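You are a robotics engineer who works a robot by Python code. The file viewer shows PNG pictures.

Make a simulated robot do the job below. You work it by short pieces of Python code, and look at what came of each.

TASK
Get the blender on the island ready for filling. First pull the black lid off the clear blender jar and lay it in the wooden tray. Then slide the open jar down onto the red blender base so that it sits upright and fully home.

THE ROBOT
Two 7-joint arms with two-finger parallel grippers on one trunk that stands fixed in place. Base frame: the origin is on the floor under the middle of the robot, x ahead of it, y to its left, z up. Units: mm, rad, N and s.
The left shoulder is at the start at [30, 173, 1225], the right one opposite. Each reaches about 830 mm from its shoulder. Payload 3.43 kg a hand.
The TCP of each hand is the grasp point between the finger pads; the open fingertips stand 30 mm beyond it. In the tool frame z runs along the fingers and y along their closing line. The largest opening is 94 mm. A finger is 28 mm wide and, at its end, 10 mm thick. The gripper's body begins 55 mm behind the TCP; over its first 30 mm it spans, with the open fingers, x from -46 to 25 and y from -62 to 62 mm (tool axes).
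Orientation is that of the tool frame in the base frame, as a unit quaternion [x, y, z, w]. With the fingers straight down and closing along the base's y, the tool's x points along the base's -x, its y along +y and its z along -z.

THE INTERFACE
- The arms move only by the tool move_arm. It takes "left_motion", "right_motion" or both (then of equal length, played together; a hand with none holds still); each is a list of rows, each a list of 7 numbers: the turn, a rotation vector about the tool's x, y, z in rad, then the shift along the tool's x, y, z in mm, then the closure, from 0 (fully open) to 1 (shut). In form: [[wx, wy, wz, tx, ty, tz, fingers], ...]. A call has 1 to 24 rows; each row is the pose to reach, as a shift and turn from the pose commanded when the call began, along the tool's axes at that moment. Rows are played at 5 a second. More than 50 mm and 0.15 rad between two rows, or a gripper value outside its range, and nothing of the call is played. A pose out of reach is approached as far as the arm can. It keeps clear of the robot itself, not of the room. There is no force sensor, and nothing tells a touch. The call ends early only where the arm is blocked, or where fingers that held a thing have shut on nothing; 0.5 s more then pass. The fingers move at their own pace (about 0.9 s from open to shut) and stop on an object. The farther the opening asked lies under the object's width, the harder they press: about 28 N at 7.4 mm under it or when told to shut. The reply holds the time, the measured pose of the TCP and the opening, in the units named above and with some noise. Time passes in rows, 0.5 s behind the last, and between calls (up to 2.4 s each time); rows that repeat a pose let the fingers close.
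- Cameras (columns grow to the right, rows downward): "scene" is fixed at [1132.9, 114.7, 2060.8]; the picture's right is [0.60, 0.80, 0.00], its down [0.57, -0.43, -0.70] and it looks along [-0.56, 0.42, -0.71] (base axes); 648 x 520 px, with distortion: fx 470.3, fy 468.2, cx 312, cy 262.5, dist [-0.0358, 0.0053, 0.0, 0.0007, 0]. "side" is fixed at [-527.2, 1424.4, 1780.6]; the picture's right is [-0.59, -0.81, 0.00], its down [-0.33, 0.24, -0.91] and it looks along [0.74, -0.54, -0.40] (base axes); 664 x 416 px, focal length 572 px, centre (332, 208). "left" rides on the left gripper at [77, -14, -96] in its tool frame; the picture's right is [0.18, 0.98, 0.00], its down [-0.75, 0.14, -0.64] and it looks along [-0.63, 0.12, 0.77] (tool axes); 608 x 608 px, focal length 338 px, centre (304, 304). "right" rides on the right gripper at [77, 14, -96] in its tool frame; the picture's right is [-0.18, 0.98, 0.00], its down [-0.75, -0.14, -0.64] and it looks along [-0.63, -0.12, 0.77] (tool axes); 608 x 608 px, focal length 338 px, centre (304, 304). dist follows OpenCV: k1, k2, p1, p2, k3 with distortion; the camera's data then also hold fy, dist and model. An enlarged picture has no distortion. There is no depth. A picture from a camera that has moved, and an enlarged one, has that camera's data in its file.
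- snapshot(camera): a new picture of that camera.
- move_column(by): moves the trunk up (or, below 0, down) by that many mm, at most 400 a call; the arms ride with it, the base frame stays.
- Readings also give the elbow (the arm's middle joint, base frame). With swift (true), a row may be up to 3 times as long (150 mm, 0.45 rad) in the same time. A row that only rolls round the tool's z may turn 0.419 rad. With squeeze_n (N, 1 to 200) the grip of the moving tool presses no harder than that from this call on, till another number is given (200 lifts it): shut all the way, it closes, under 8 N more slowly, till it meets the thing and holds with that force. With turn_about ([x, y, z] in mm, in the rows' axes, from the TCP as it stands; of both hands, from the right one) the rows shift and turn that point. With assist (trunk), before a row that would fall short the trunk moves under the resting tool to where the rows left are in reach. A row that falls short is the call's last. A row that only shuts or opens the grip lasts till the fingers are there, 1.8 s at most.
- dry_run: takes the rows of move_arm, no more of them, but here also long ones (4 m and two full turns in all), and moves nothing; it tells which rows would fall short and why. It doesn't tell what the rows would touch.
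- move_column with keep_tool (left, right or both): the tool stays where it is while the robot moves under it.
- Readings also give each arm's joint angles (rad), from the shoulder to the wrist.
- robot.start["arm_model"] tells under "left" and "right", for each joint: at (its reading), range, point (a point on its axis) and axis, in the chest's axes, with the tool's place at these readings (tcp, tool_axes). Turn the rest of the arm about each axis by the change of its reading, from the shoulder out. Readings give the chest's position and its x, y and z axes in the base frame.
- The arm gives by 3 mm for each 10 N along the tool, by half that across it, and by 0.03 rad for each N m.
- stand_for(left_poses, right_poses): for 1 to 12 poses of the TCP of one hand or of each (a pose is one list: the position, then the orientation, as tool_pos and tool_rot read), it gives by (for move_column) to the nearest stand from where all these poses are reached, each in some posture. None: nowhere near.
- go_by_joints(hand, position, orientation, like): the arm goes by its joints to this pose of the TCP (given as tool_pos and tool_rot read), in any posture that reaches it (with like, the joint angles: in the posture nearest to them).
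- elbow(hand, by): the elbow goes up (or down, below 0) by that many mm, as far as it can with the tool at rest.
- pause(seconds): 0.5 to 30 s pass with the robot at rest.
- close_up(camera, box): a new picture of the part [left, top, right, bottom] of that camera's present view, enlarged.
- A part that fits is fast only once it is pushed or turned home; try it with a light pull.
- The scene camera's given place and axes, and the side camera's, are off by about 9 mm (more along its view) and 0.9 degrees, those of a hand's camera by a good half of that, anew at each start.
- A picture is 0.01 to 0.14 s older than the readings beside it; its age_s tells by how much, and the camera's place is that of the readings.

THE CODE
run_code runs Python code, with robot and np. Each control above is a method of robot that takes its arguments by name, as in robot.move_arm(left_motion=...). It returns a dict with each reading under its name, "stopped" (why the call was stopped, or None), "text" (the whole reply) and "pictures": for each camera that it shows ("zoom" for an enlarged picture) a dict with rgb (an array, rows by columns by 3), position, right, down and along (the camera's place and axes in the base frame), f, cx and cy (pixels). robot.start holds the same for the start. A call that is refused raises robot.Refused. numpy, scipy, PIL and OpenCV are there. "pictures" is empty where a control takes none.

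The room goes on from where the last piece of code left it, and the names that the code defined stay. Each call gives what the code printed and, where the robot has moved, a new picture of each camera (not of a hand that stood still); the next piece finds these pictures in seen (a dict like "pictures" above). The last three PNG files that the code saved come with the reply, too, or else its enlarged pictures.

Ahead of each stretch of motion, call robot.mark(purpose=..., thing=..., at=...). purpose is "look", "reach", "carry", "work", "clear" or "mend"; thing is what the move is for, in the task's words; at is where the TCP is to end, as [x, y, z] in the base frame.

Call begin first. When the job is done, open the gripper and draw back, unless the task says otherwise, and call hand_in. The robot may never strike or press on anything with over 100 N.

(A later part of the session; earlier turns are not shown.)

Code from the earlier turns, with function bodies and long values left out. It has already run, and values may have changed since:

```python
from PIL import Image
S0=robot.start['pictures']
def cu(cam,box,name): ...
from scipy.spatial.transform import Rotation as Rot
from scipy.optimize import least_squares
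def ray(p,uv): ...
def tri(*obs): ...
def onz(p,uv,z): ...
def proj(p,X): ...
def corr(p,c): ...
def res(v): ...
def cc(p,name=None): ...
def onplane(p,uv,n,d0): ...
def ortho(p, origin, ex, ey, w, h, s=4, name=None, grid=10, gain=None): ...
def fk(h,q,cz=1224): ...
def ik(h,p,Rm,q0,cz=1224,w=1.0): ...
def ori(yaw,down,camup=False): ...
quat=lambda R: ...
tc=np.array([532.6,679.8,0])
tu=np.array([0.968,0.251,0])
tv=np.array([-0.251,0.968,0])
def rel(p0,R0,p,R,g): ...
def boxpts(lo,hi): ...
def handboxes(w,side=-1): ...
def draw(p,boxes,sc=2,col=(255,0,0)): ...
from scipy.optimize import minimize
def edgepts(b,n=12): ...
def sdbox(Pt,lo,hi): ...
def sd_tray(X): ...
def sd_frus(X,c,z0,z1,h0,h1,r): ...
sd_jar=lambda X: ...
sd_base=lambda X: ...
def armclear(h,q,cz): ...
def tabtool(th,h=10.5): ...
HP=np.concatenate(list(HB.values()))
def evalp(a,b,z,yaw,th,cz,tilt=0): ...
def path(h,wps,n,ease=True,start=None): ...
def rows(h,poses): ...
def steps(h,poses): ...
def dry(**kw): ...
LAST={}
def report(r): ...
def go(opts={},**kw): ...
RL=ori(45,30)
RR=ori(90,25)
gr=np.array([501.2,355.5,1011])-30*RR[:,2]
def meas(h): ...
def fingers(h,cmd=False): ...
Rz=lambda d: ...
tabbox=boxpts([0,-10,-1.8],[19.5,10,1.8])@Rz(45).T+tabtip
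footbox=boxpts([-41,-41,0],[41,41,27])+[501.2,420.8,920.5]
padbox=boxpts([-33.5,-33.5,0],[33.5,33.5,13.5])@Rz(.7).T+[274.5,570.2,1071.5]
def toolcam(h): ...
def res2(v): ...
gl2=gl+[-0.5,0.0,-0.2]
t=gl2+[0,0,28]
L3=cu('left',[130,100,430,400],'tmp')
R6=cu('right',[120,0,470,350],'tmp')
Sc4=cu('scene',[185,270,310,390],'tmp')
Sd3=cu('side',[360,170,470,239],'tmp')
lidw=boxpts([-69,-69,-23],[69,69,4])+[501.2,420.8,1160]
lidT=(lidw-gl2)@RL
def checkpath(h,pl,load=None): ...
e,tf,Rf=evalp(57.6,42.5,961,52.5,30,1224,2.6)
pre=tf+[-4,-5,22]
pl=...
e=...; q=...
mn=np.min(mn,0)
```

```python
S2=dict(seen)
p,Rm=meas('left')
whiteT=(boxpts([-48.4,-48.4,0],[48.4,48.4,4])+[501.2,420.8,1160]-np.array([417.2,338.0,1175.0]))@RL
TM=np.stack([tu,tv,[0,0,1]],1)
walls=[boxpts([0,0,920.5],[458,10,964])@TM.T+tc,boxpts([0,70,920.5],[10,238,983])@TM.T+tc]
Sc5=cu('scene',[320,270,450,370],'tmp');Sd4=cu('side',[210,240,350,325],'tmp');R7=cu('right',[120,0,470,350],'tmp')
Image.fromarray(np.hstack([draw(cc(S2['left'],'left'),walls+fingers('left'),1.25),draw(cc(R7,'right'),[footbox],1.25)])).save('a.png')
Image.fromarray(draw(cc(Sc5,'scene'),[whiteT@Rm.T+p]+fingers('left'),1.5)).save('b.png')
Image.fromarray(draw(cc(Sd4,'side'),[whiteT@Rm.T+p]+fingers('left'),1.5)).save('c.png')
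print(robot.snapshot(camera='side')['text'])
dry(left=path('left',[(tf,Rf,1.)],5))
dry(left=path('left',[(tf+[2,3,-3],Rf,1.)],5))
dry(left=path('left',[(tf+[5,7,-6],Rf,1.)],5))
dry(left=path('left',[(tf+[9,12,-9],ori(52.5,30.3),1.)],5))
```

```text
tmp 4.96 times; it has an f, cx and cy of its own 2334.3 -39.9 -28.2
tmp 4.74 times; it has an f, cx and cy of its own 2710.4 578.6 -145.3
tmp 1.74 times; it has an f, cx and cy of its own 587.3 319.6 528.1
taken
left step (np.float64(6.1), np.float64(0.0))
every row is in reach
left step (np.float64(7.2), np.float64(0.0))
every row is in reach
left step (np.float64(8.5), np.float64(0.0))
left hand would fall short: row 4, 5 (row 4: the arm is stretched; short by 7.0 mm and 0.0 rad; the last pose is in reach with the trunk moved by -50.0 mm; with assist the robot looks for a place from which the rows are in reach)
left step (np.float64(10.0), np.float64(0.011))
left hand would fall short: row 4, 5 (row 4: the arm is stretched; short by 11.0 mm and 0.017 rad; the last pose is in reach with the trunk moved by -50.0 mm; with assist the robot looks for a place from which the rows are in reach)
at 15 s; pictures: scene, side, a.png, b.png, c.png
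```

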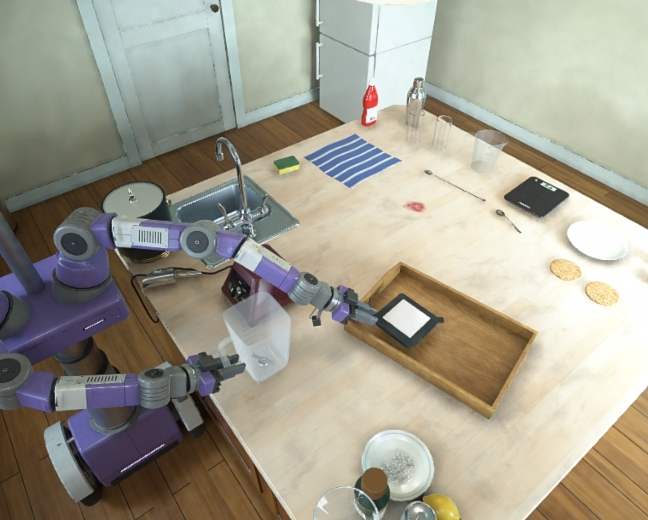

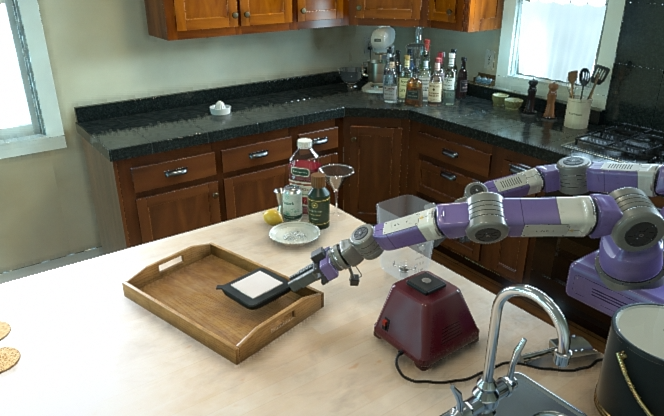

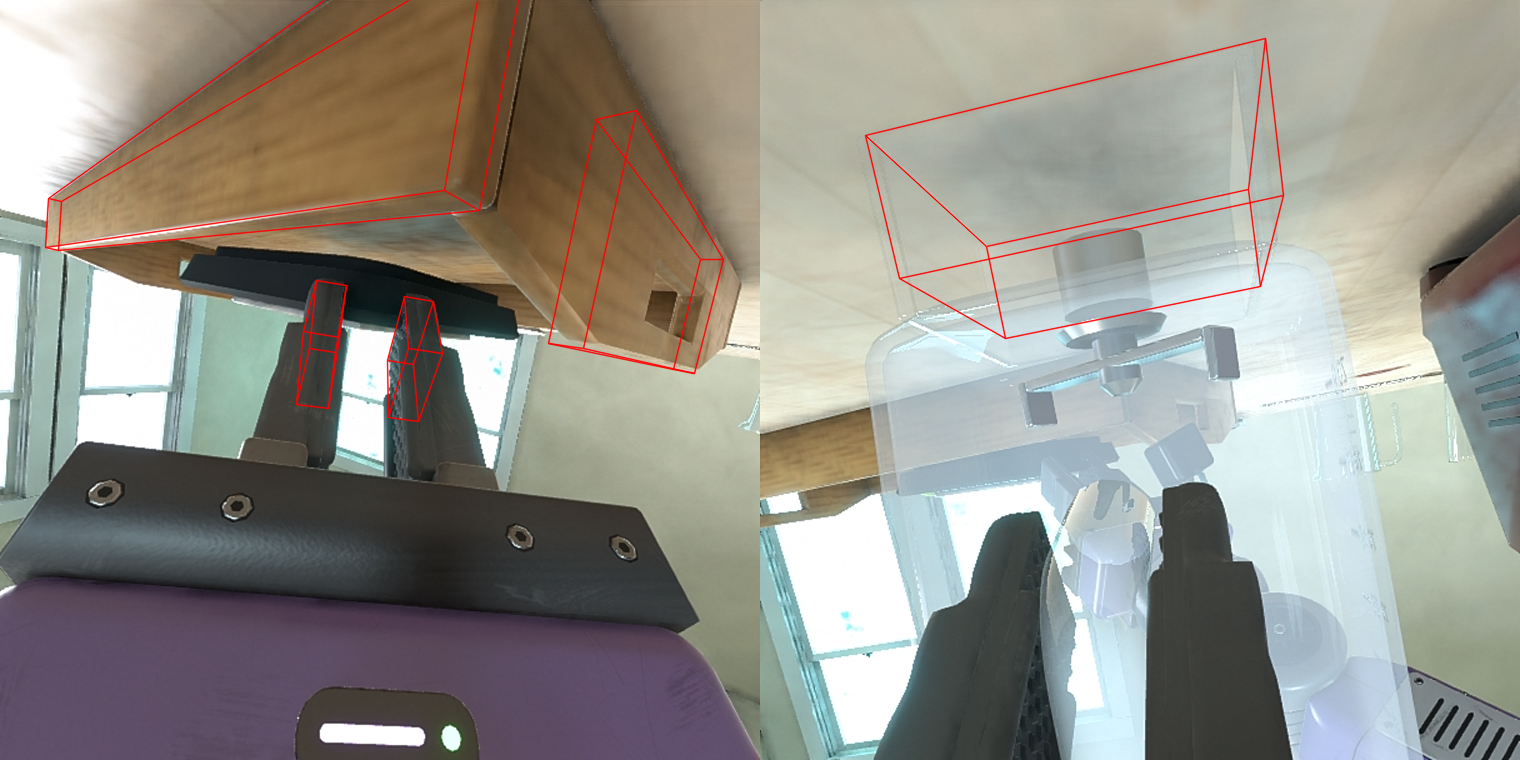

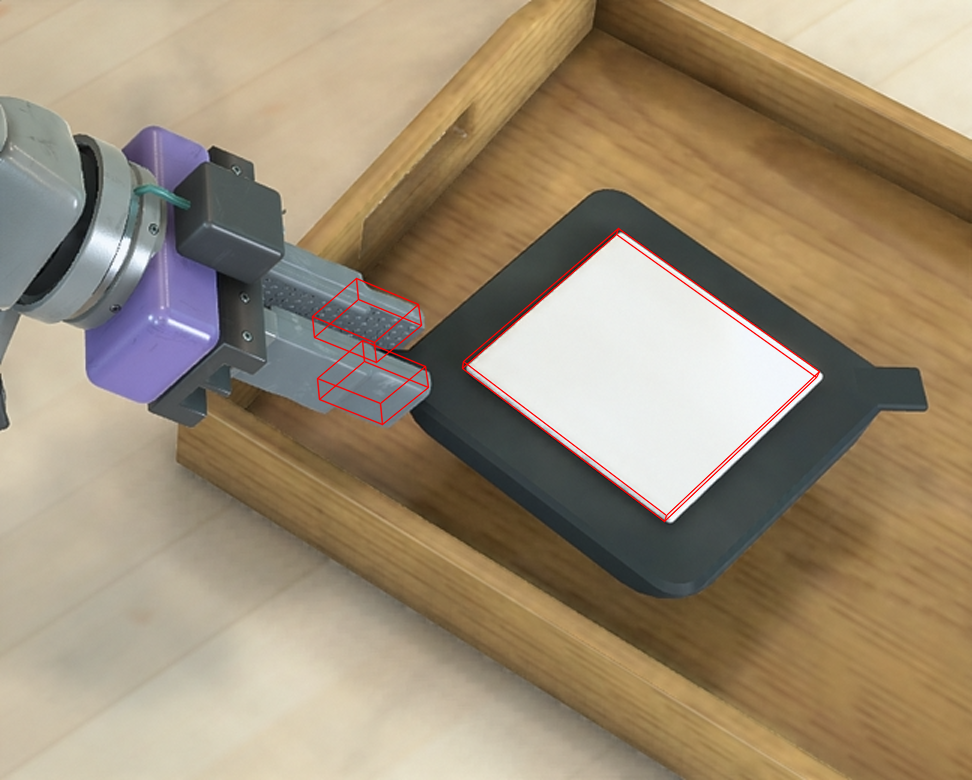

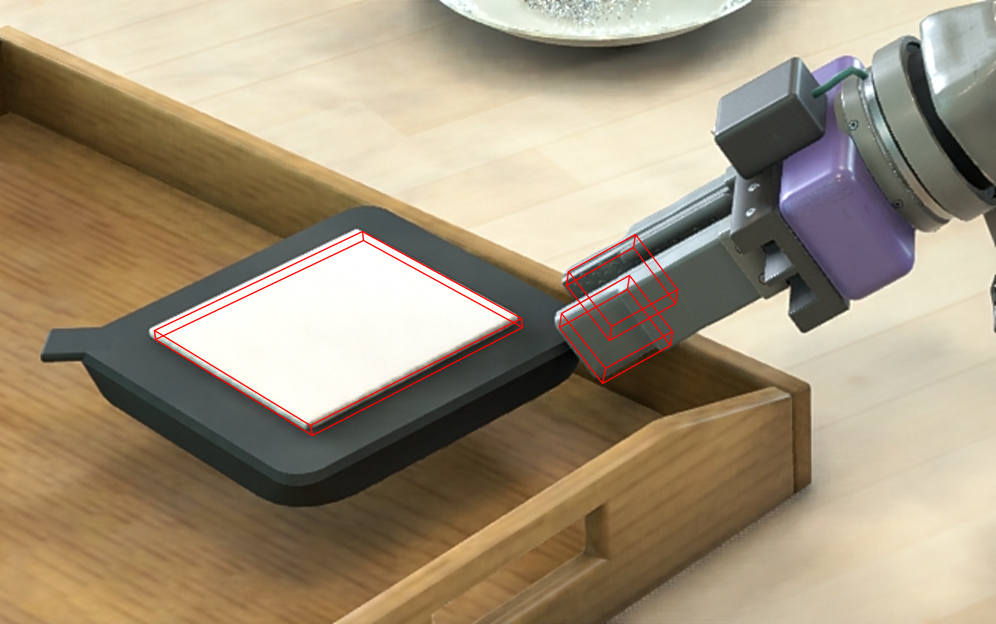

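```python
tf2=tf+[0.3,2,-2]
robot.mark(purpose='carry',thing='black lid',at=[float(x) for x in tf2])
r=go(left=path('left',[(tf2,Rf,1.)],6))
p,Rm=meas('left')
print('lid bottom',np.sort((lidT@Rm.T+p)[:,2])[:4],'finger clearance',sd_tray(HP@Rm.T+p).min())
Sc5=cu('scene',[320,270,450,370],'tmp');Sd4=cu('side',[210,240,350,325],'tmp');Sd5=cu('side',[340,190,500,290],'tmp')
Image.fromarray(Sd5['rgb']).save('a.png')
Image.fromarray(draw(cc(Sc5,'scene'),[whiteT@Rm.T+p],1.5)).save('b.png')
Image.fromarray(draw(cc(Sd4,'side'),[whiteT@Rm.T+p],1.5)).save('c.png')
```

```text
stopped None t 16.1 chest [0.3, 0.8, 1226.4]
left [572.8 730.5 977.8] err [-0.36 -0.6   1.8 ] rot err deg [0.01 0.1  0.04] w 19.6 q [ 0.87  1.39  0.48  0.37 -1.61  0.33  0.97] elbow [251.3, 403.7, 1169.3]
right [ 501.1  328.5 1024.6] err [0.3  0.19 0.92] rot err deg [-0.11  0.16 -0.09] w 22.1 q [-0.05  1.74  1.06  1.   -0.58  0.48 -1.16] elbow [342.6, -105.1, 1173.2]
lid bottom [930.26 934.63 934.93 939.3 ] finger clearance 2.472957032601854
tmp 4.96 times; it has an f, cx and cy of its own 2334.3 -39.9 -28.2
tmp 4.74 times; it has an f, cx and cy of its own 2710.4 578.6 -145.3
tmp 4.15 times; it has an f, cx and cy of its own 2371.6 -33.2 75.2
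at 16 s; pictures: scene, left, side, a.png, b.png, c.png
```

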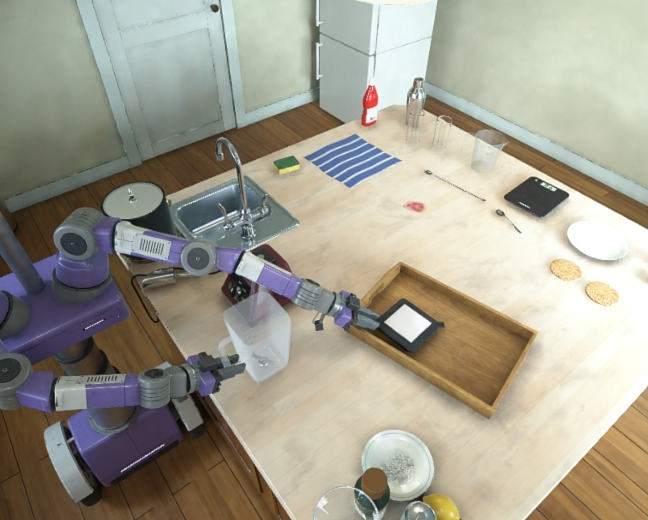

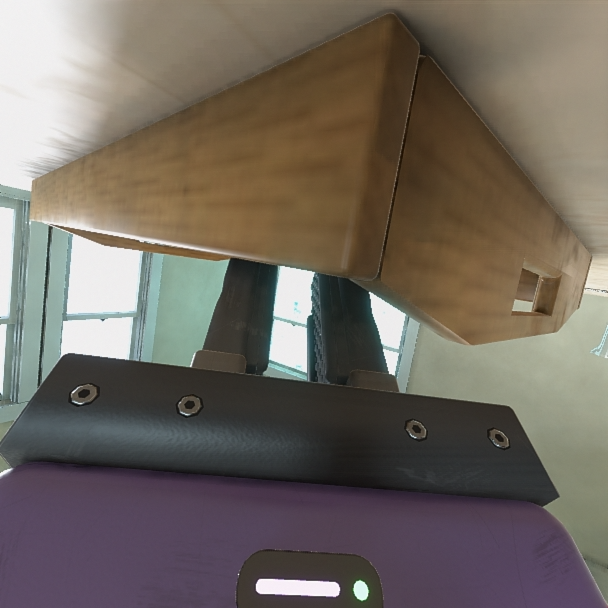

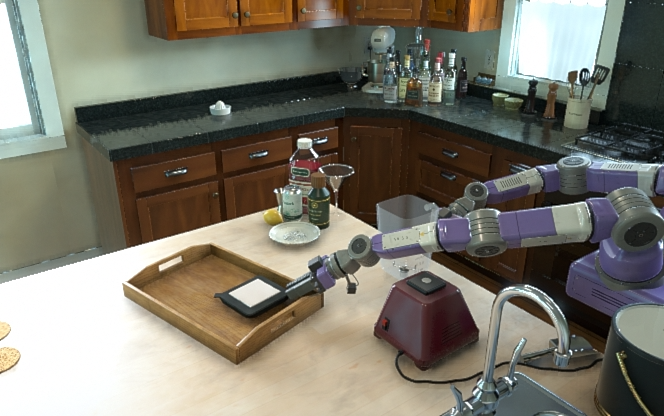

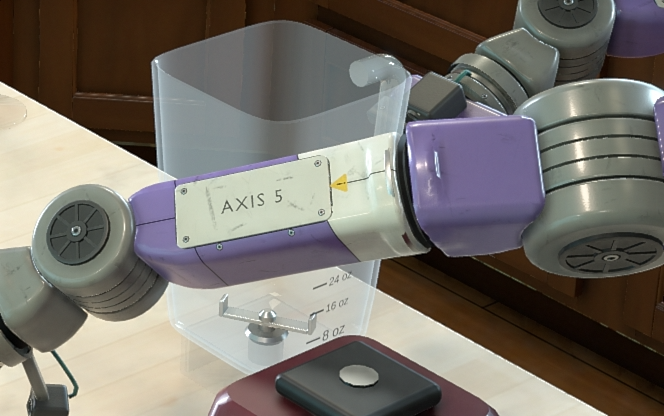

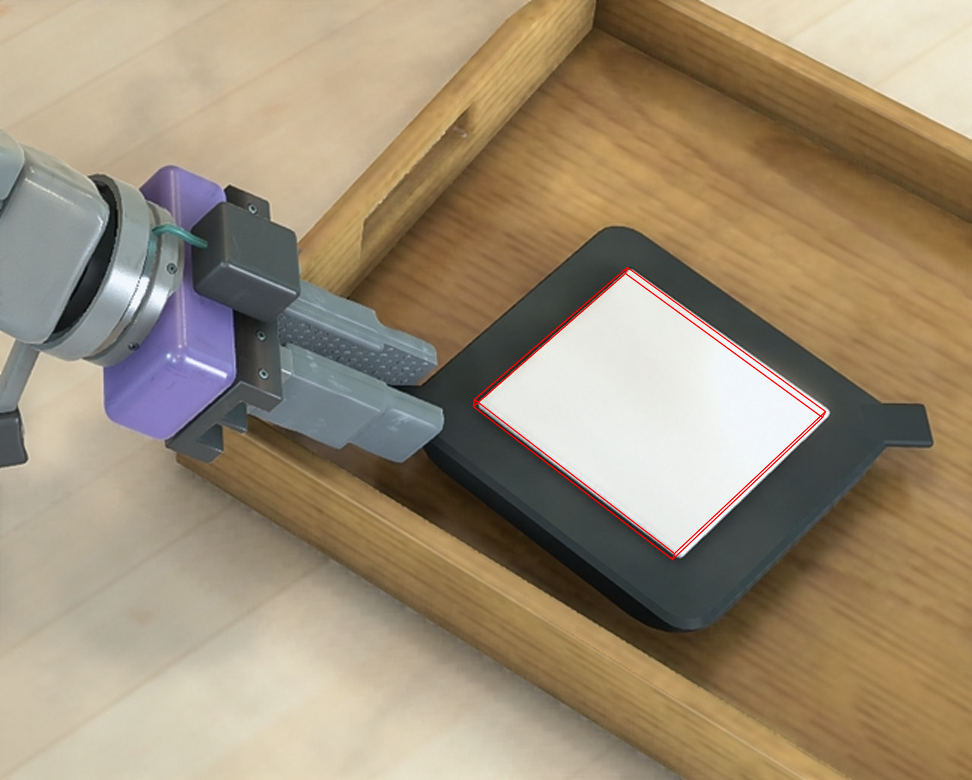

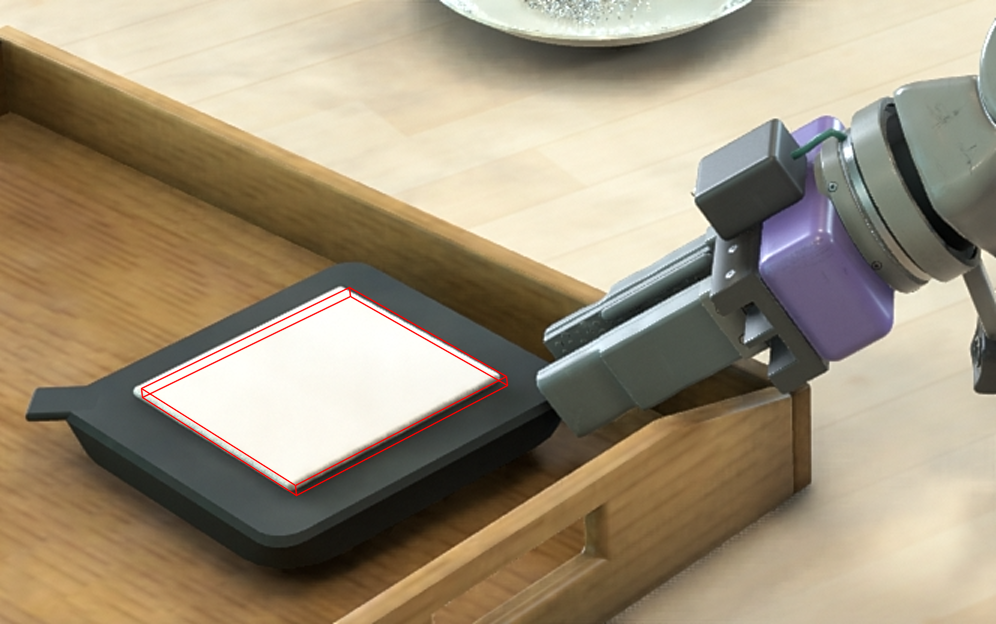

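```python
park=np.array([125,495,1285.]);Rp=ori(35,62)
op=[(tf2,Rf,.71),(tf2,Rf,.71)]
pl=op+path('left',[(np.array([552,712,1050.]),ori(52.5,34),.68),(np.array([470,670,1175.]),ori(51,39),.4),(np.array([310,590,1265.]),ori(44,50),0.),(park,Rp,0.)],22,start=(tf2,Rf,.71))
dry(left=pl);checkpath('left',pl)
```

```text
left step (np.float64(40.8), np.float64(0.049))
every row is in reach
0 [573. 731. 976.] [ 0.87  1.41  0.51  0.33 -1.57  0.33  0.91] 0.0 [33. 25.] [126. 112.   2.]
1 [573. 731. 976.] [ 0.87  1.41  0.51  0.33 -1.57  0.33  0.91] 0.0 [33. 25.] [126. 112.   2.]
2 [573. 730. 979.] [ 0.88  1.37  0.47  0.41 -1.63  0.33  1.02] 0.0 [34. 30.] [125. 112.   4.]
3 [570. 728. 990.] [ 0.89  1.29  0.41  0.54 -1.73  0.33  1.19] 0.0 [35. 42.] [121. 114.  10.]
4 [ 566.  724. 1007.] [ 0.9   1.2   0.39  0.69 -1.82  0.35  1.33] 0.0 [35. 58.] [116. 115.  20.]
5 [ 559.  718. 1030.] [ 0.92  1.09  0.38  0.83 -1.88  0.37  1.43] 0.0 [37. 77.] [108. 116.  32.]
6 [ 549.  710. 1058.] [ 0.94  0.98  0.39  0.98 -1.9   0.4   1.47] 0.0 [39. 94.] [ 98. 115.  53.]
7 [ 532.  700. 1092.] [ 0.96  0.85  0.41  1.13 -1.84  0.41  1.45] 0.0 [ 49. 110.] [ 86. 108.  87.]
8 [ 512.  690. 1125.] [ 1.    0.72  0.43  1.26 -1.76  0.42  1.39] 0.0 [ 72. 123.] [ 74.  96. 123.]
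9 [ 489.  679. 1156.] [ 1.04  0.59  0.45  1.37 -1.67  0.41  1.33] 0.0 [ 94. 131.] [ 66.  96. 160.]
10 [ 464.  667. 1180.] [ 1.1   0.48  0.48  1.48 -1.55  0.4   1.23] 0.0 [110. 141.] [ 72. 105. 192.]
11 [ 436.  653. 1203.] [ 1.2   0.37  0.56  1.57 -1.36  0.39  1.05] 0.0 [126. 155.] [ 97. 120. 222.]
12 [ 406.  638. 1224.] [ 1.34  0.26  0.66  1.66 -1.13  0.37  0.83] 0.0 [148. 172.] [127. 137. 255.]
13 [ 373.  622. 1243.] [ 1.54  0.13  0.78  1.74 -0.79  0.35  0.52] 0.0 [172. 188.] [143. 138. 289.]
14 [ 340.  605. 1257.] [ 1.56 -0.01  0.69  1.82 -0.26  0.34  0.02] 0.0 [198. 204.] [150. 142. 323.]
15 [ 307.  588. 1266.] [ 1.45 -0.12  0.48  1.89  0.08  0.4  -0.33] 0.0 [223. 216.] [163. 147. 353.]
16 [ 273.  571. 1272.] [ 1.37 -0.21  0.32  1.96  0.23  0.47 -0.53] 0.0 [248. 224.] [181. 152. 382.]
17 [ 240.  554. 1277.] [ 1.32 -0.3   0.2   2.01  0.31  0.56 -0.67] 0.0 [275. 233.] [203. 157. 411.]
18 [ 206.  537. 1281.] [ 1.29 -0.37  0.1   2.06  0.33  0.65 -0.77] 0.0 [302. 243.] [227. 163. 441.]
19 [ 177.  522. 1283.] [ 1.28 -0.43  0.02  2.1   0.34  0.72 -0.85] 0.0 [326. 254.] [250. 171. 467.]
20 [ 154.  510. 1284.] [ 1.28 -0.48 -0.04  2.12  0.33  0.78 -0.91] 0.0 [345. 263.] [269. 178. 488.]
21 [ 138.  502. 1285.] [ 1.28 -0.51 -0.08  2.14  0.32  0.82 -0.95] 0.0 [358. 270.] [283. 185. 503.]
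22 [ 128.  497. 1285.] [ 1.28 -0.52 -0.1   2.14  0.31  0.84 -0.97] 0.0 [367. 275.] [292. 189. 512.]
23 [ 125.  495. 1285.] [ 1.28 -0.53 -0.11  2.15  0.31  0.85 -0.98] 0.0 [369. 276.] [295. 191. 515.]
at 16 s; pictures: scene, side
```

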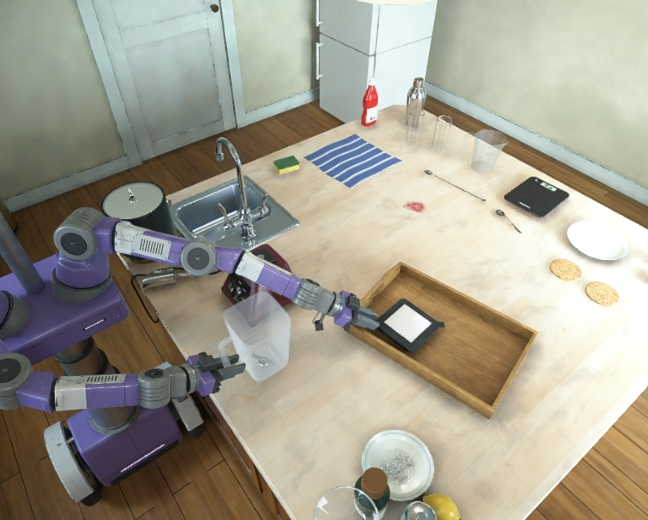

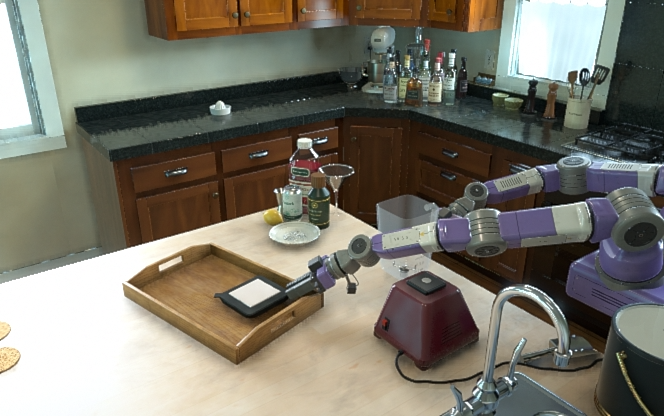

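```python
sp=tri((cc(S0['scene']),(220,157)),(cc(S0['side']),(562,362)));print(sp)
tap=np.array([sp[0],sp[0]+[0,10,60],[-50,660,1280]])
X=np.concatenate([edgepts(b) for b in handboxes(94).values()])@Rp.T+park
dmin=min(np.linalg.norm(X-t,axis=1).min() for t in tap);print(dmin)
if dmin>70:
    robot.mark(purpose='clear',thing='black lid',at=[float(x) for x in park])
    r=go(left=pl[1:])
    Sc5=cu('scene',[320,270,450,370],'a');Sd4=cu('side',[210,240,350,325],'b');R7=cu('right',[120,0,470,350],'tmp')
    Image.fromarray(draw(cc(R7,'right'),[footbox],1.25)).save('tmp.png')
```

```text
(array([-137.78,  679.39, 1171.67]), array([0.16, 0.16]))
176.3530152325266
stopped None t 22.4 chest [0.1, 0.6, 1226.0]
left [ 125.   495.2 1287.1] err [0.  0.2 2.1] rot err deg [-0.04 -0.17  0.01] w 93.6 q [ 1.44 -0.53 -0.02  2.14  0.41  0.9  -1.08] elbow [11.9, 153.8, 1550.6]
right [ 501.   328.6 1024.7] err [0.2  0.29 1.02] rot err deg [-0.11  0.16 -0.09] w 22.1 q [-0.05  1.74  1.05  1.   -0.58  0.48 -1.16] elbow [342.6, -105.1, 1173.2]
a 4.96 times; it has an f, cx and cy of its own 2334.3 -39.9 -28.2
b 4.74 times; it has an f, cx and cy of its own 2710.4 578.6 -145.3
tmp 1.74 times; it has an f, cx and cy of its own 587.3 319.6 528.1
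at 22 s; pictures: scene, left, side, a.png, b.png, tmp.png
```

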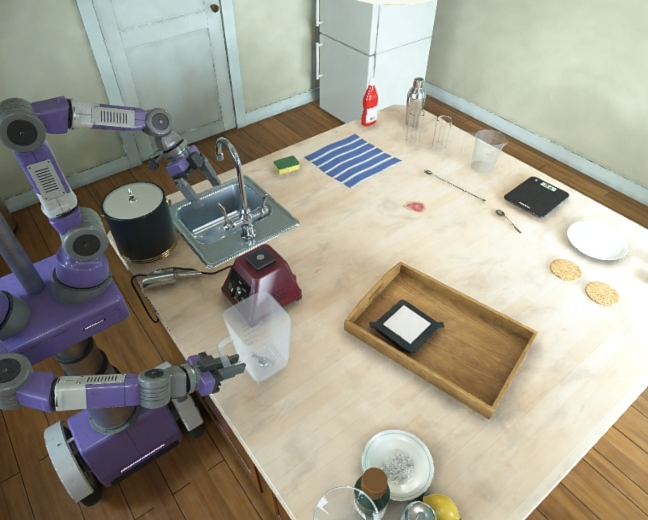

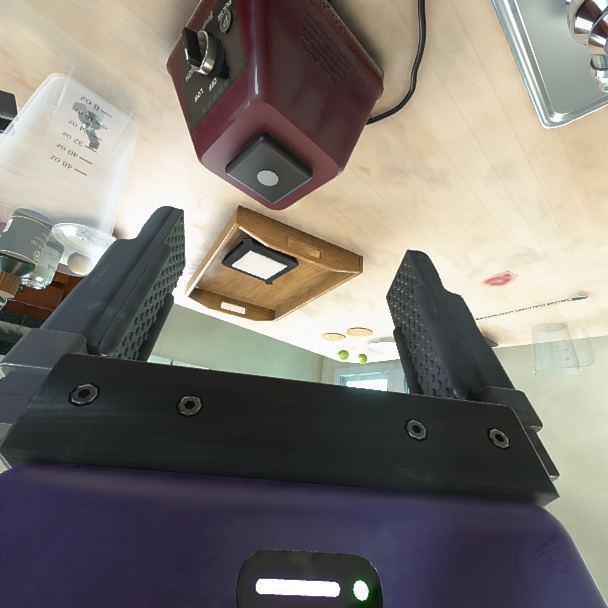

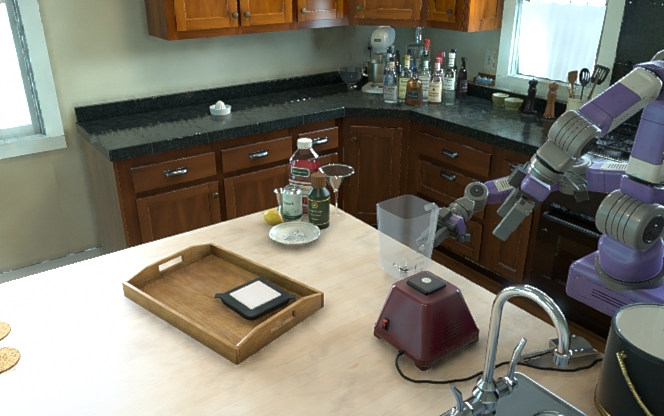

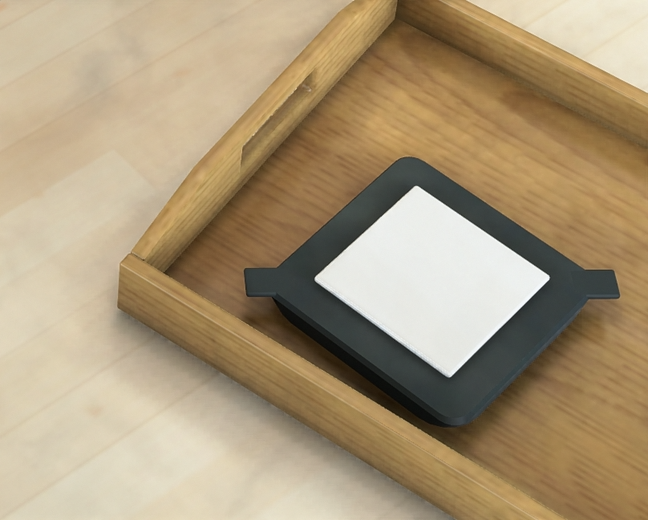

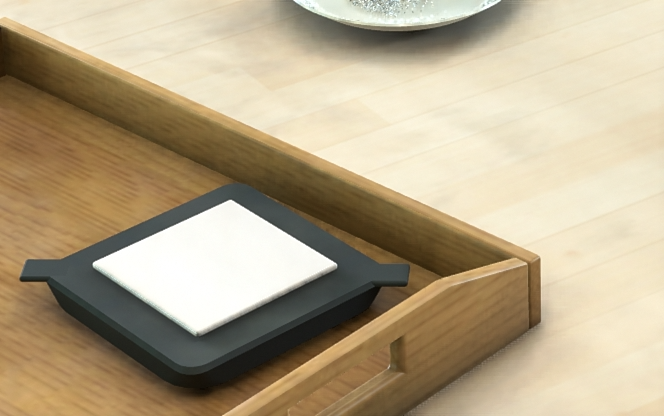

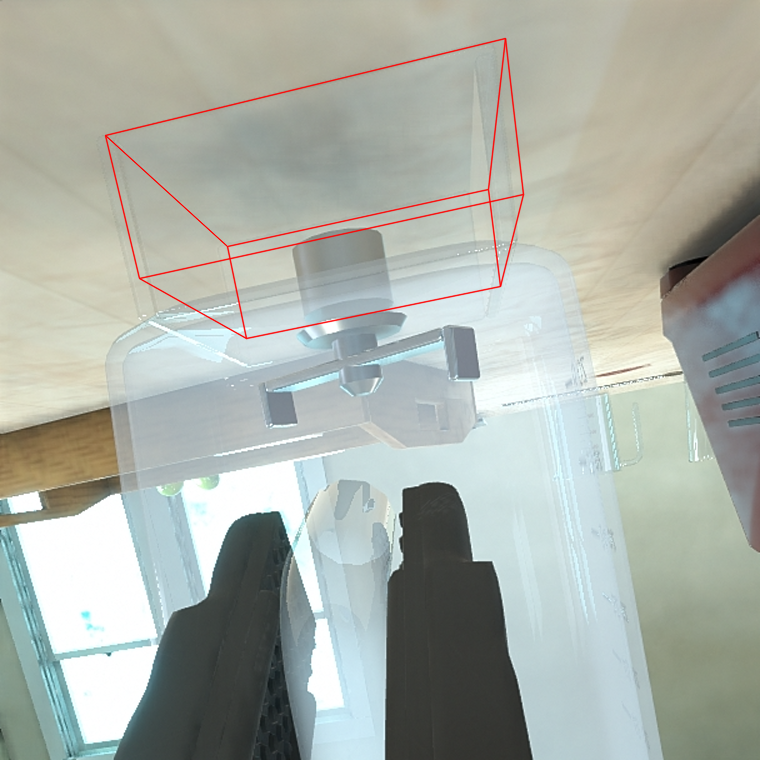

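```python
Rref=cu('right',[150,0,410,260],'tmp');pref,Rmref=meas('right')
seat=np.array([274.5,570.2,1071.5])+Rz(.7)@(gr-[501.2,420.8,920.5]);RS=Rz(.7)@RR
print(seat)
robot.mark(purpose='carry',thing='clear blender jar',at=[float(x) for x in seat])
r=go(right=path('right',[(gr+[-4,3,45],RR,1.)],6))
R8=cu('right',[150,0,410,260],'tmp')
Image.fromarray(np.hstack([Rref['rgb'],R8['rgb']])).save('tmp.png')
```

```text
tmp 2.34 times; it has an f, cx and cy of its own 790.6 360.1 710.9
[ 275.23  477.71 1174.68]
stopped None t 24.1 chest [0.6, 0.9, 1226.0]
left [ 125.2  495.5 1287.9] err [0.2 0.5 2.9] rot err deg [-0.04 -0.17  0.01] w 93.6 q [ 1.44 -0.53 -0.02  2.14  0.41  0.9  -1.08] elbow [11.9, 153.8, 1550.6]
right [ 498.5  332.5 1068.8] err [1.7  1.19 0.12] rot err deg [-0.    0.09  0.16] w 22.1 q [-0.08  1.64  1.03  1.06 -0.57  0.47 -1.07] elbow [345.3, -110.0, 1203.7]
tmp 2.34 times; it has an f, cx and cy of its own 790.6 360.1 710.9
at 24 s; pictures: scene, right, side, tmp.png
```

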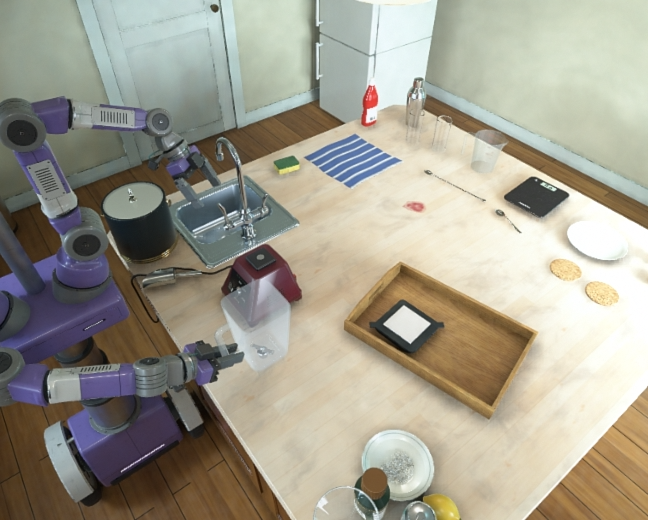

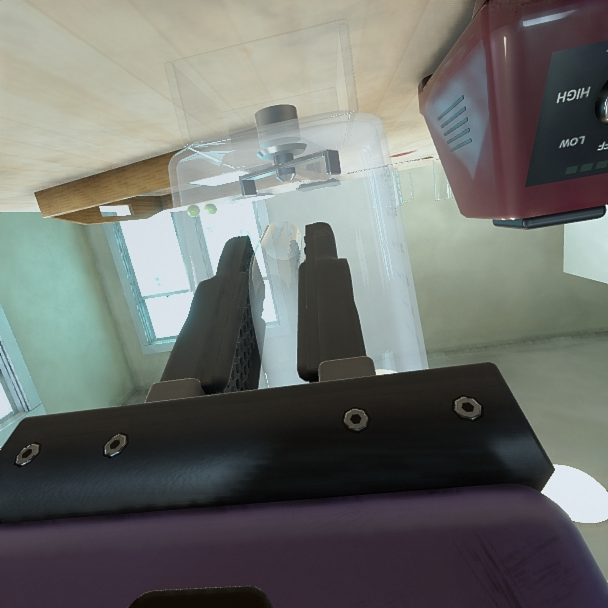

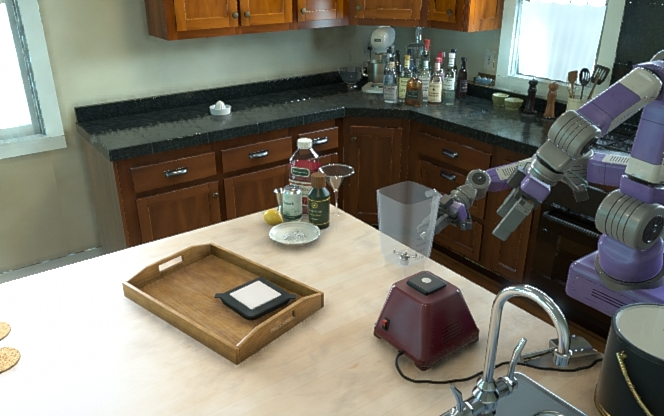

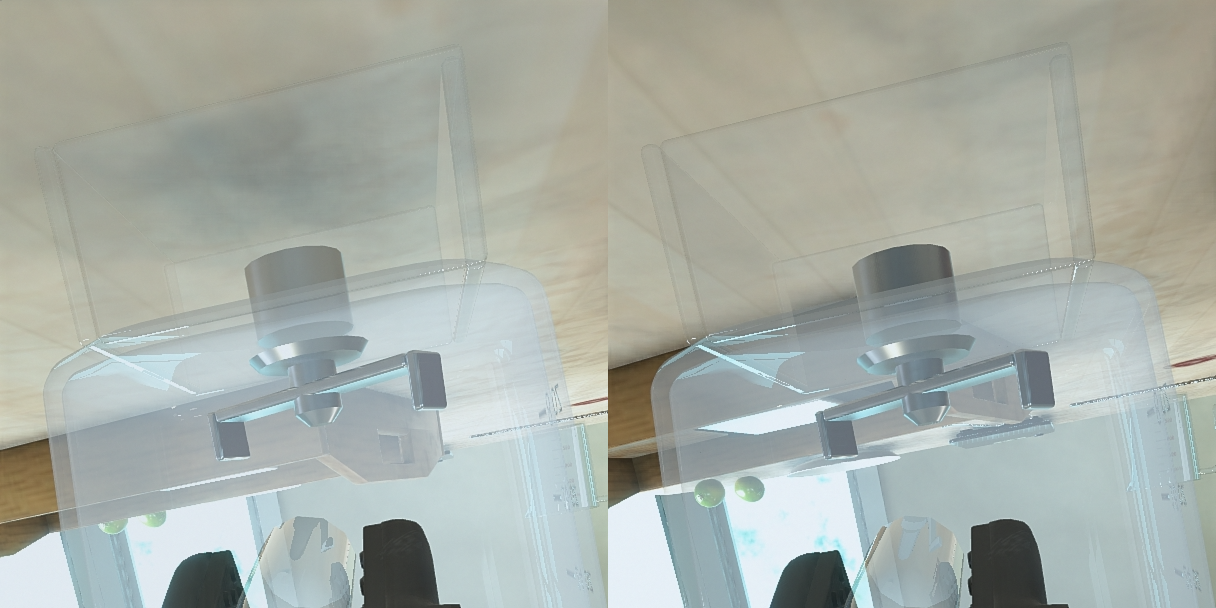

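```python
hov=seat+[0,0,26]
pr=path('right',[(np.array([462,355,1185.]),Rz(.15)@RR,1.),(np.array([385,406,1226.]),Rz(.4)@RR,1.),(seat+[22,-14,46],RS,1.),(hov,RS,1.)],19)
footT=(boxpts([-41,-41,0],[41,41,34])+[501.2,420.8,920.5]-pref)@Rmref
bodyT=(boxpts([-65,-65,34],[65,65,232])+[501.2,420.8,920.5]-pref)@Rmref
LH=np.concatenate([edgepts(b) for b in handboxes(94).values()])@Rp.T+park
RHP=np.concatenate([edgepts(b) for b in handboxes(22,1).values()])
from scipy.spatial import cKDTree
kd=cKDTree(LH)
mn=np.min([[sd_base(edgepts(footT)@R.T+p).min(),sd_base(edgepts(bodyT)@R.T+p).min(),sd_base(RHP@R.T+p).min(),kd.query(np.concatenate([edgepts(bodyT,30),RHP])@R.T+p)[0].min()] for p,R,g in pr],0);print(mn)
dry(right=pr+[(seat,RS,1.)])
if mn.min()>9:
    r=go(right=pr)
    p,Rm=meas('right');fb=footT@Rm.T+p
    R9=cu('right',[150,0,410,260],'tmp');L4=cu('left',[185,100,355,270],'tmp');Sc6=cu('scene',[205,200,313,286],'tmp');Sd6=cu('side',[372,240,482,309],'tmp')
    Image.fromarray(np.hstack([R9['rgb'],L4['rgb']])).save('a.png')
    Image.fromarray(np.hstack([draw(cc(R9,'right'),[fb,padbox],1),draw(cc(L4,'left'),[fb,padbox],1)])).save('b.png')
    Image.fromarray(np.hstack([Sc6['rgb'][52:468],Sd6['rgb']])).save('c.png')
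```

```text
[11.63 53.21 95.73 48.54]
right step (np.float64(28.3), np.float64(0.001))
every row is in reach
stopped None t 29.0 chest [0.3, 1.0, 1226.0]
left [ 124.9  495.6 1287.9] err [-0.1  0.6  2.9] rot err deg [-0.04 -0.17  0.01] w 93.6 q [ 1.44 -0.53 -0.02  2.14  0.41  0.9  -1.08] elbow [11.9, 153.8, 1550.6]
right [ 276.7  479.7 1201.9] err [1.47 1.99 1.22] rot err deg [0.22 0.11 0.04] w 22.1 q [-0.72  1.22  0.6   1.34 -0.41  0.04 -0.41] elbow [250.1, 6.4, 1378.0]
tmp 2.34 times; it has an f, cx and cy of its own 790.6 360.1 710.9
tmp 3.58 times; it has an f, cx and cy of its own 1209.2 425.6 729.6
tmp 5.98 times; it has an f, cx and cy of its own 2813.0 641.7 377.2
tmp 6.03 times; it has an f, cx and cy of its own 3445.4 -240.8 -192.9
at 29 s; pictures: scene, right, side, a.png, b.png, c.png
```

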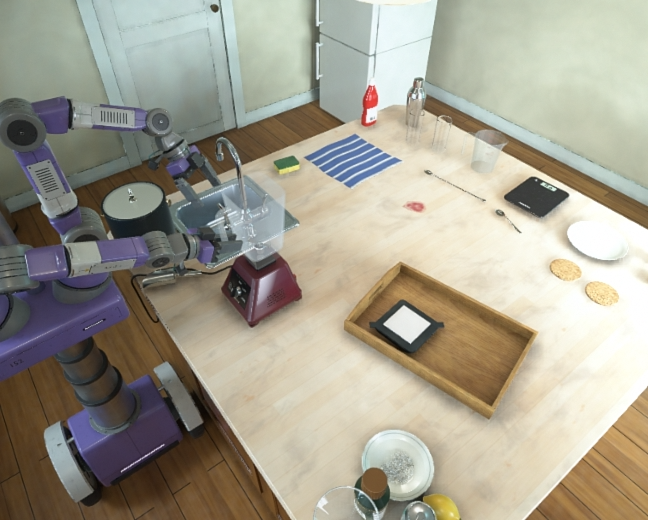

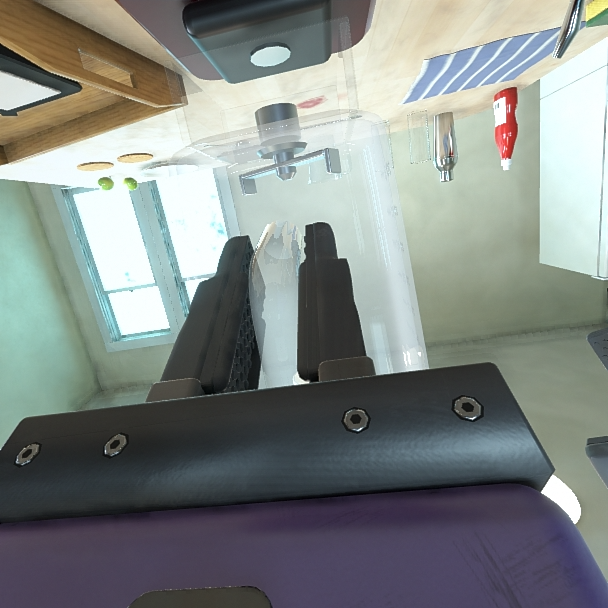

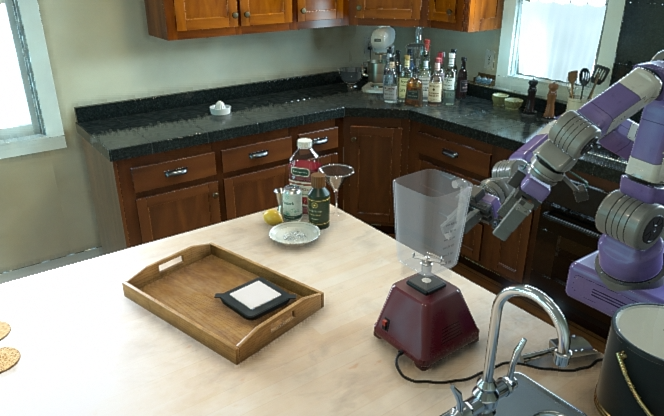

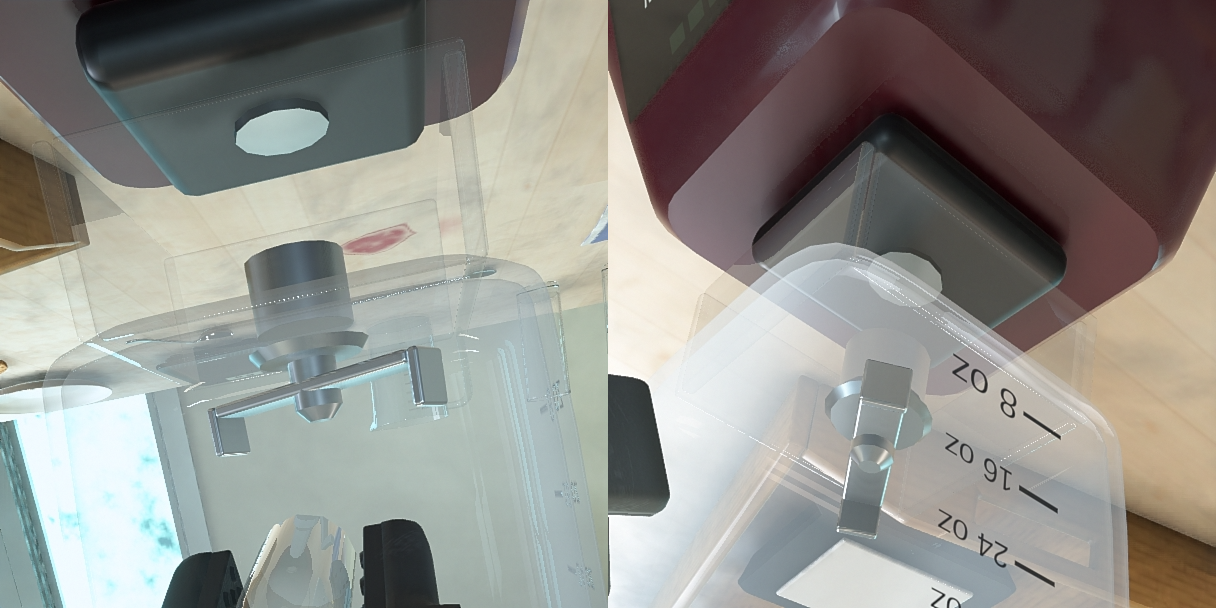

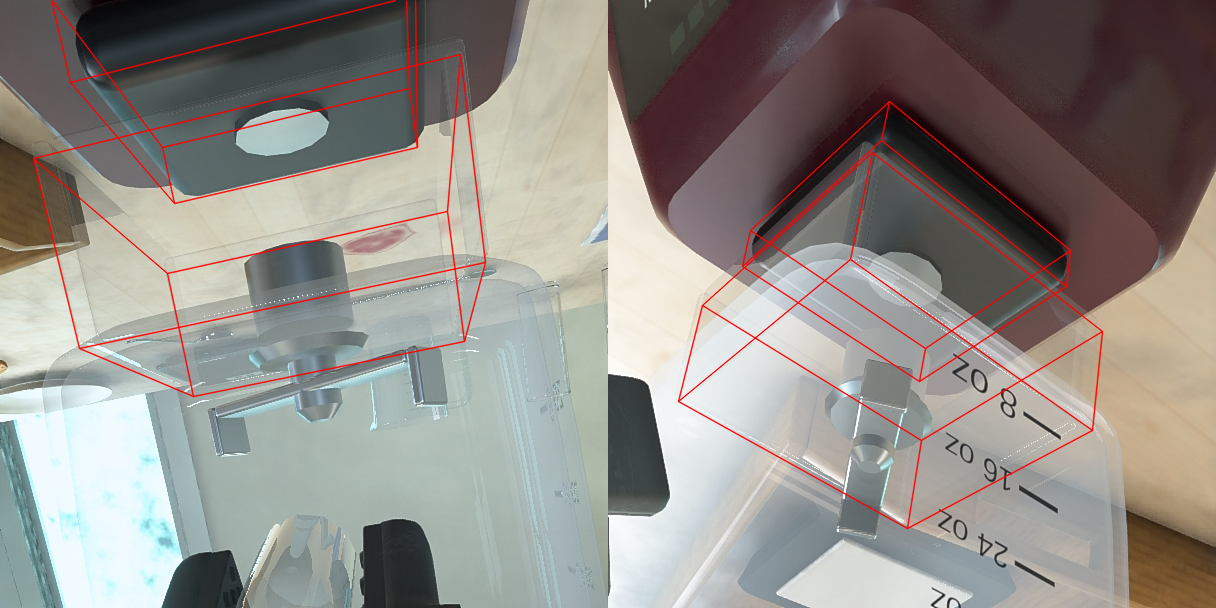

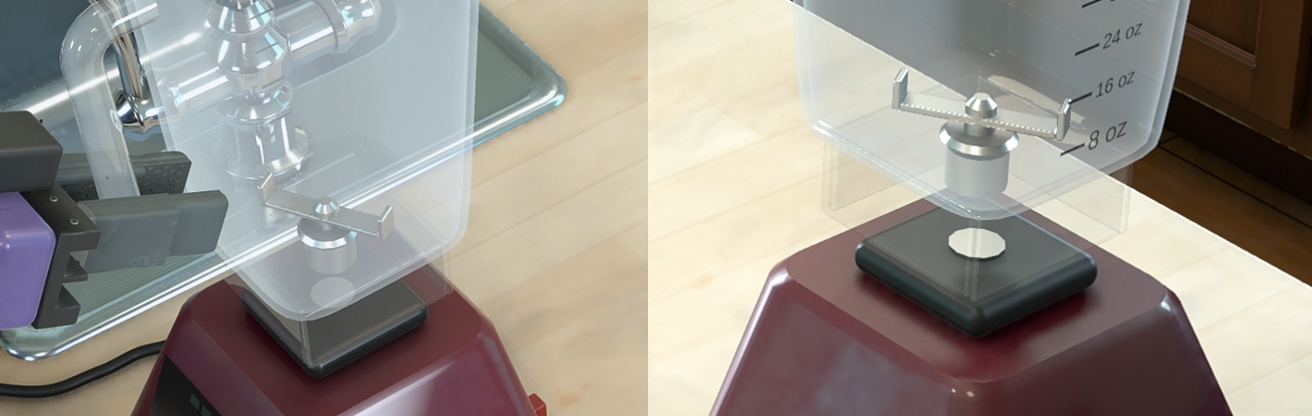

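```python
cR,cL,cS,cD=cc(R9,'right'),cc(L4,'left'),cc(Sc6,'scene'),cc(Sd6,'side')
dobs=[(cR,(282,132.5)),(cL,(297,279)),(cS,(333,344)),(cD,(329,242))]
disc,e=tri(*dobs);print('disc',disc,e)
def shift(p,uv,X):
    o,d=ray(p,uv);v=X-o;q=dict(p);q['position']=o+(v-d*(v@d));return q
cR,cL,cS,cD=[shift(p,uv,disc) for p,uv in dobs]
hub,e=tri((cR,(319,418)),(cL,(262,459)),(cS,(325,257)),(cD,(333,96)));print('hub-disc',hub-disc,e)
jo=[(cR,(319,418),[0,0,52]),(cL,(262,459),[0,0,52]),(cS,(325,257),[0,0,52]),(cD,(333,96),[0,0,52]),
(cR,(31,142),[41,-41,0]),(cL,(92,292),[41,-41,0]),(cR,(464,38),[-41,-41,0]),(cL,(260,139),[-41,-41,0]),(cD,(479,231),[-41,-41,0]),(cL,(489,322),[-41,41,0]),(cD,(174,208),[41,41,0]),(cS,(450,345),[41,41,0])]
def rj(v):
    Rj=Rot.from_rotvec(v[:3]).as_matrix()
    return np.concatenate([proj(p,disc+v[3:6]+Rj@(np.array(X)*[v[6],v[6],v[7]]))-uv for p,uv,X in jo])
s=least_squares(rj,[0,0,0,0,0,10,1,1]);print(np.degrees(s.x[:3]),s.x[3:],s.fun);JV=s.x
ims=[ortho(p,[disc[0],disc[1],disc[2]-15.3],Rz(.7)[:,0],Rz(.7)[:,1],130,130,3) for p in (cR,cL,cS,cD)]
Image.fromarray(np.hstack(ims)).save('a.png')
```

```text
disc [ 273.14  570.53 1087.27] [0.89 0.37 0.67 0.4 ]
hub-disc [ 2.98 -0.16 61.58] [0.46 1.01 0.55 0.77]
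[0.48 0.19 0.53] [2.5  0.17 8.72 1.   1.02] [ 0.8  -1.69 -2.37  2.31 -0.29 -1.54  1.54  1.99  0.63 -0.66 -1.49  0.66 -0.18  0.29  0.27  0.38 -0.48  0.01 -0.29 -0.25  0.18  1.01  2.06 -0.48]
at 29 s; pictures: a.png
```

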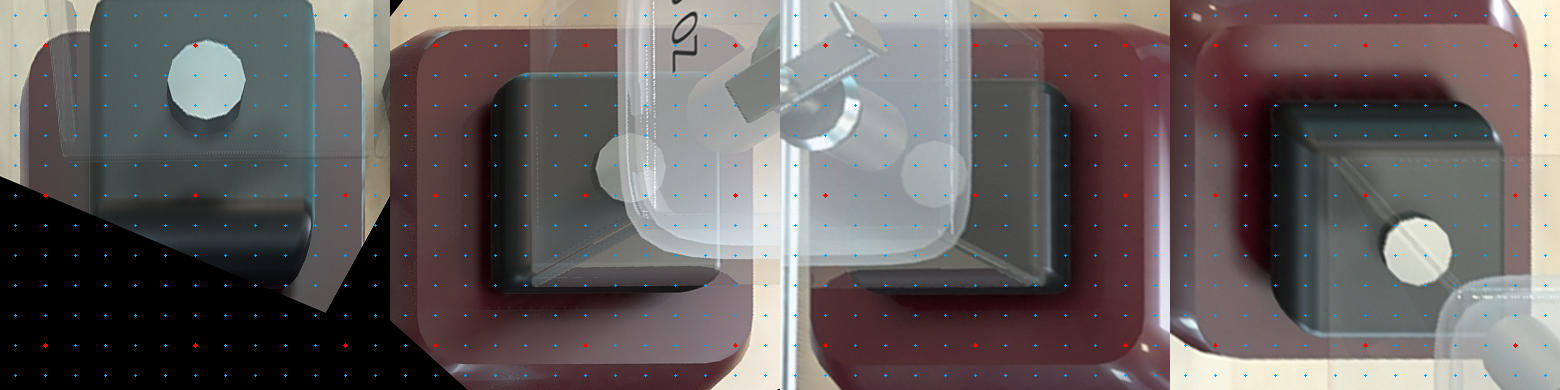

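```python
t=hov+[-2.5,-0.1,-27.5]
robot.mark(purpose='work',thing='clear blender jar onto the red blender base',at=[float(x) for x in t])
r=go(right=path('right',[(hov+[-2.5,-0.1,-7],RS,1.),(t,RS,1.)],9))
def look(tag=''):
    global R9,L4,Sc6,Sd6
    R9=cu('right',[150,0,410,260],'tmp');L4=cu('left',[185,100,355,270],'tmp');Sc6=cu('scene',[205,200,313,286],'tmp');Sd6=cu('side',[372,240,482,309],'tmp')
    Image.fromarray(np.hstack([R9['rgb'],L4['rgb']])).save('a.png')
    ims=[ortho(p,[disc[0],disc[1],disc[2]-15.3],Rz(.7)[:,0],Rz(.7)[:,1],130,130,4) for p in (dict(cL,rgb=L4['rgb']),dict(cS,rgb=Sc6['rgb']),dict(cD,rgb=Sd6['rgb']))]
    Image.fromarray(np.hstack(ims)).save('b.png')
    Image.fromarray(np.hstack([Sc6['rgb'][52:468],Sd6['rgb']])).save('c.png')
look()
```

```text
stopped None t 31.0 chest [0.2, 0.8, 1226.1]
left [ 124.8  495.4 1288. ] err [-0.2  0.4  3. ] rot err deg [-0.04 -0.17  0.01] w 93.6 q [ 1.44 -0.53 -0.02  2.14  0.41  0.9  -1.08] elbow [11.9, 153.8, 1550.6]
right [ 272.   477.6 1176.7] err [-0.73 -0.01  3.52] rot err deg [ 0.54  0.15 -0.03] w 22.1 q [-0.72  1.26  0.58  1.37 -0.42 -0.02 -0.41] elbow [256.0, 10.5, 1370.3]
tmp 2.34 times; it has an f, cx and cy of its own 790.6 360.1 710.9
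tmp 3.58 times; it has an f, cx and cy of its own 1209.2 425.6 729.6
tmp 5.98 times; it has an f, cx and cy of its own 2813.0 641.7 377.2
tmp 6.03 times; it has an f, cx and cy of its own 3445.4 -240.8 -192.9
at 31 s; pictures: scene, right, side, a.png, b.png, c.png
```

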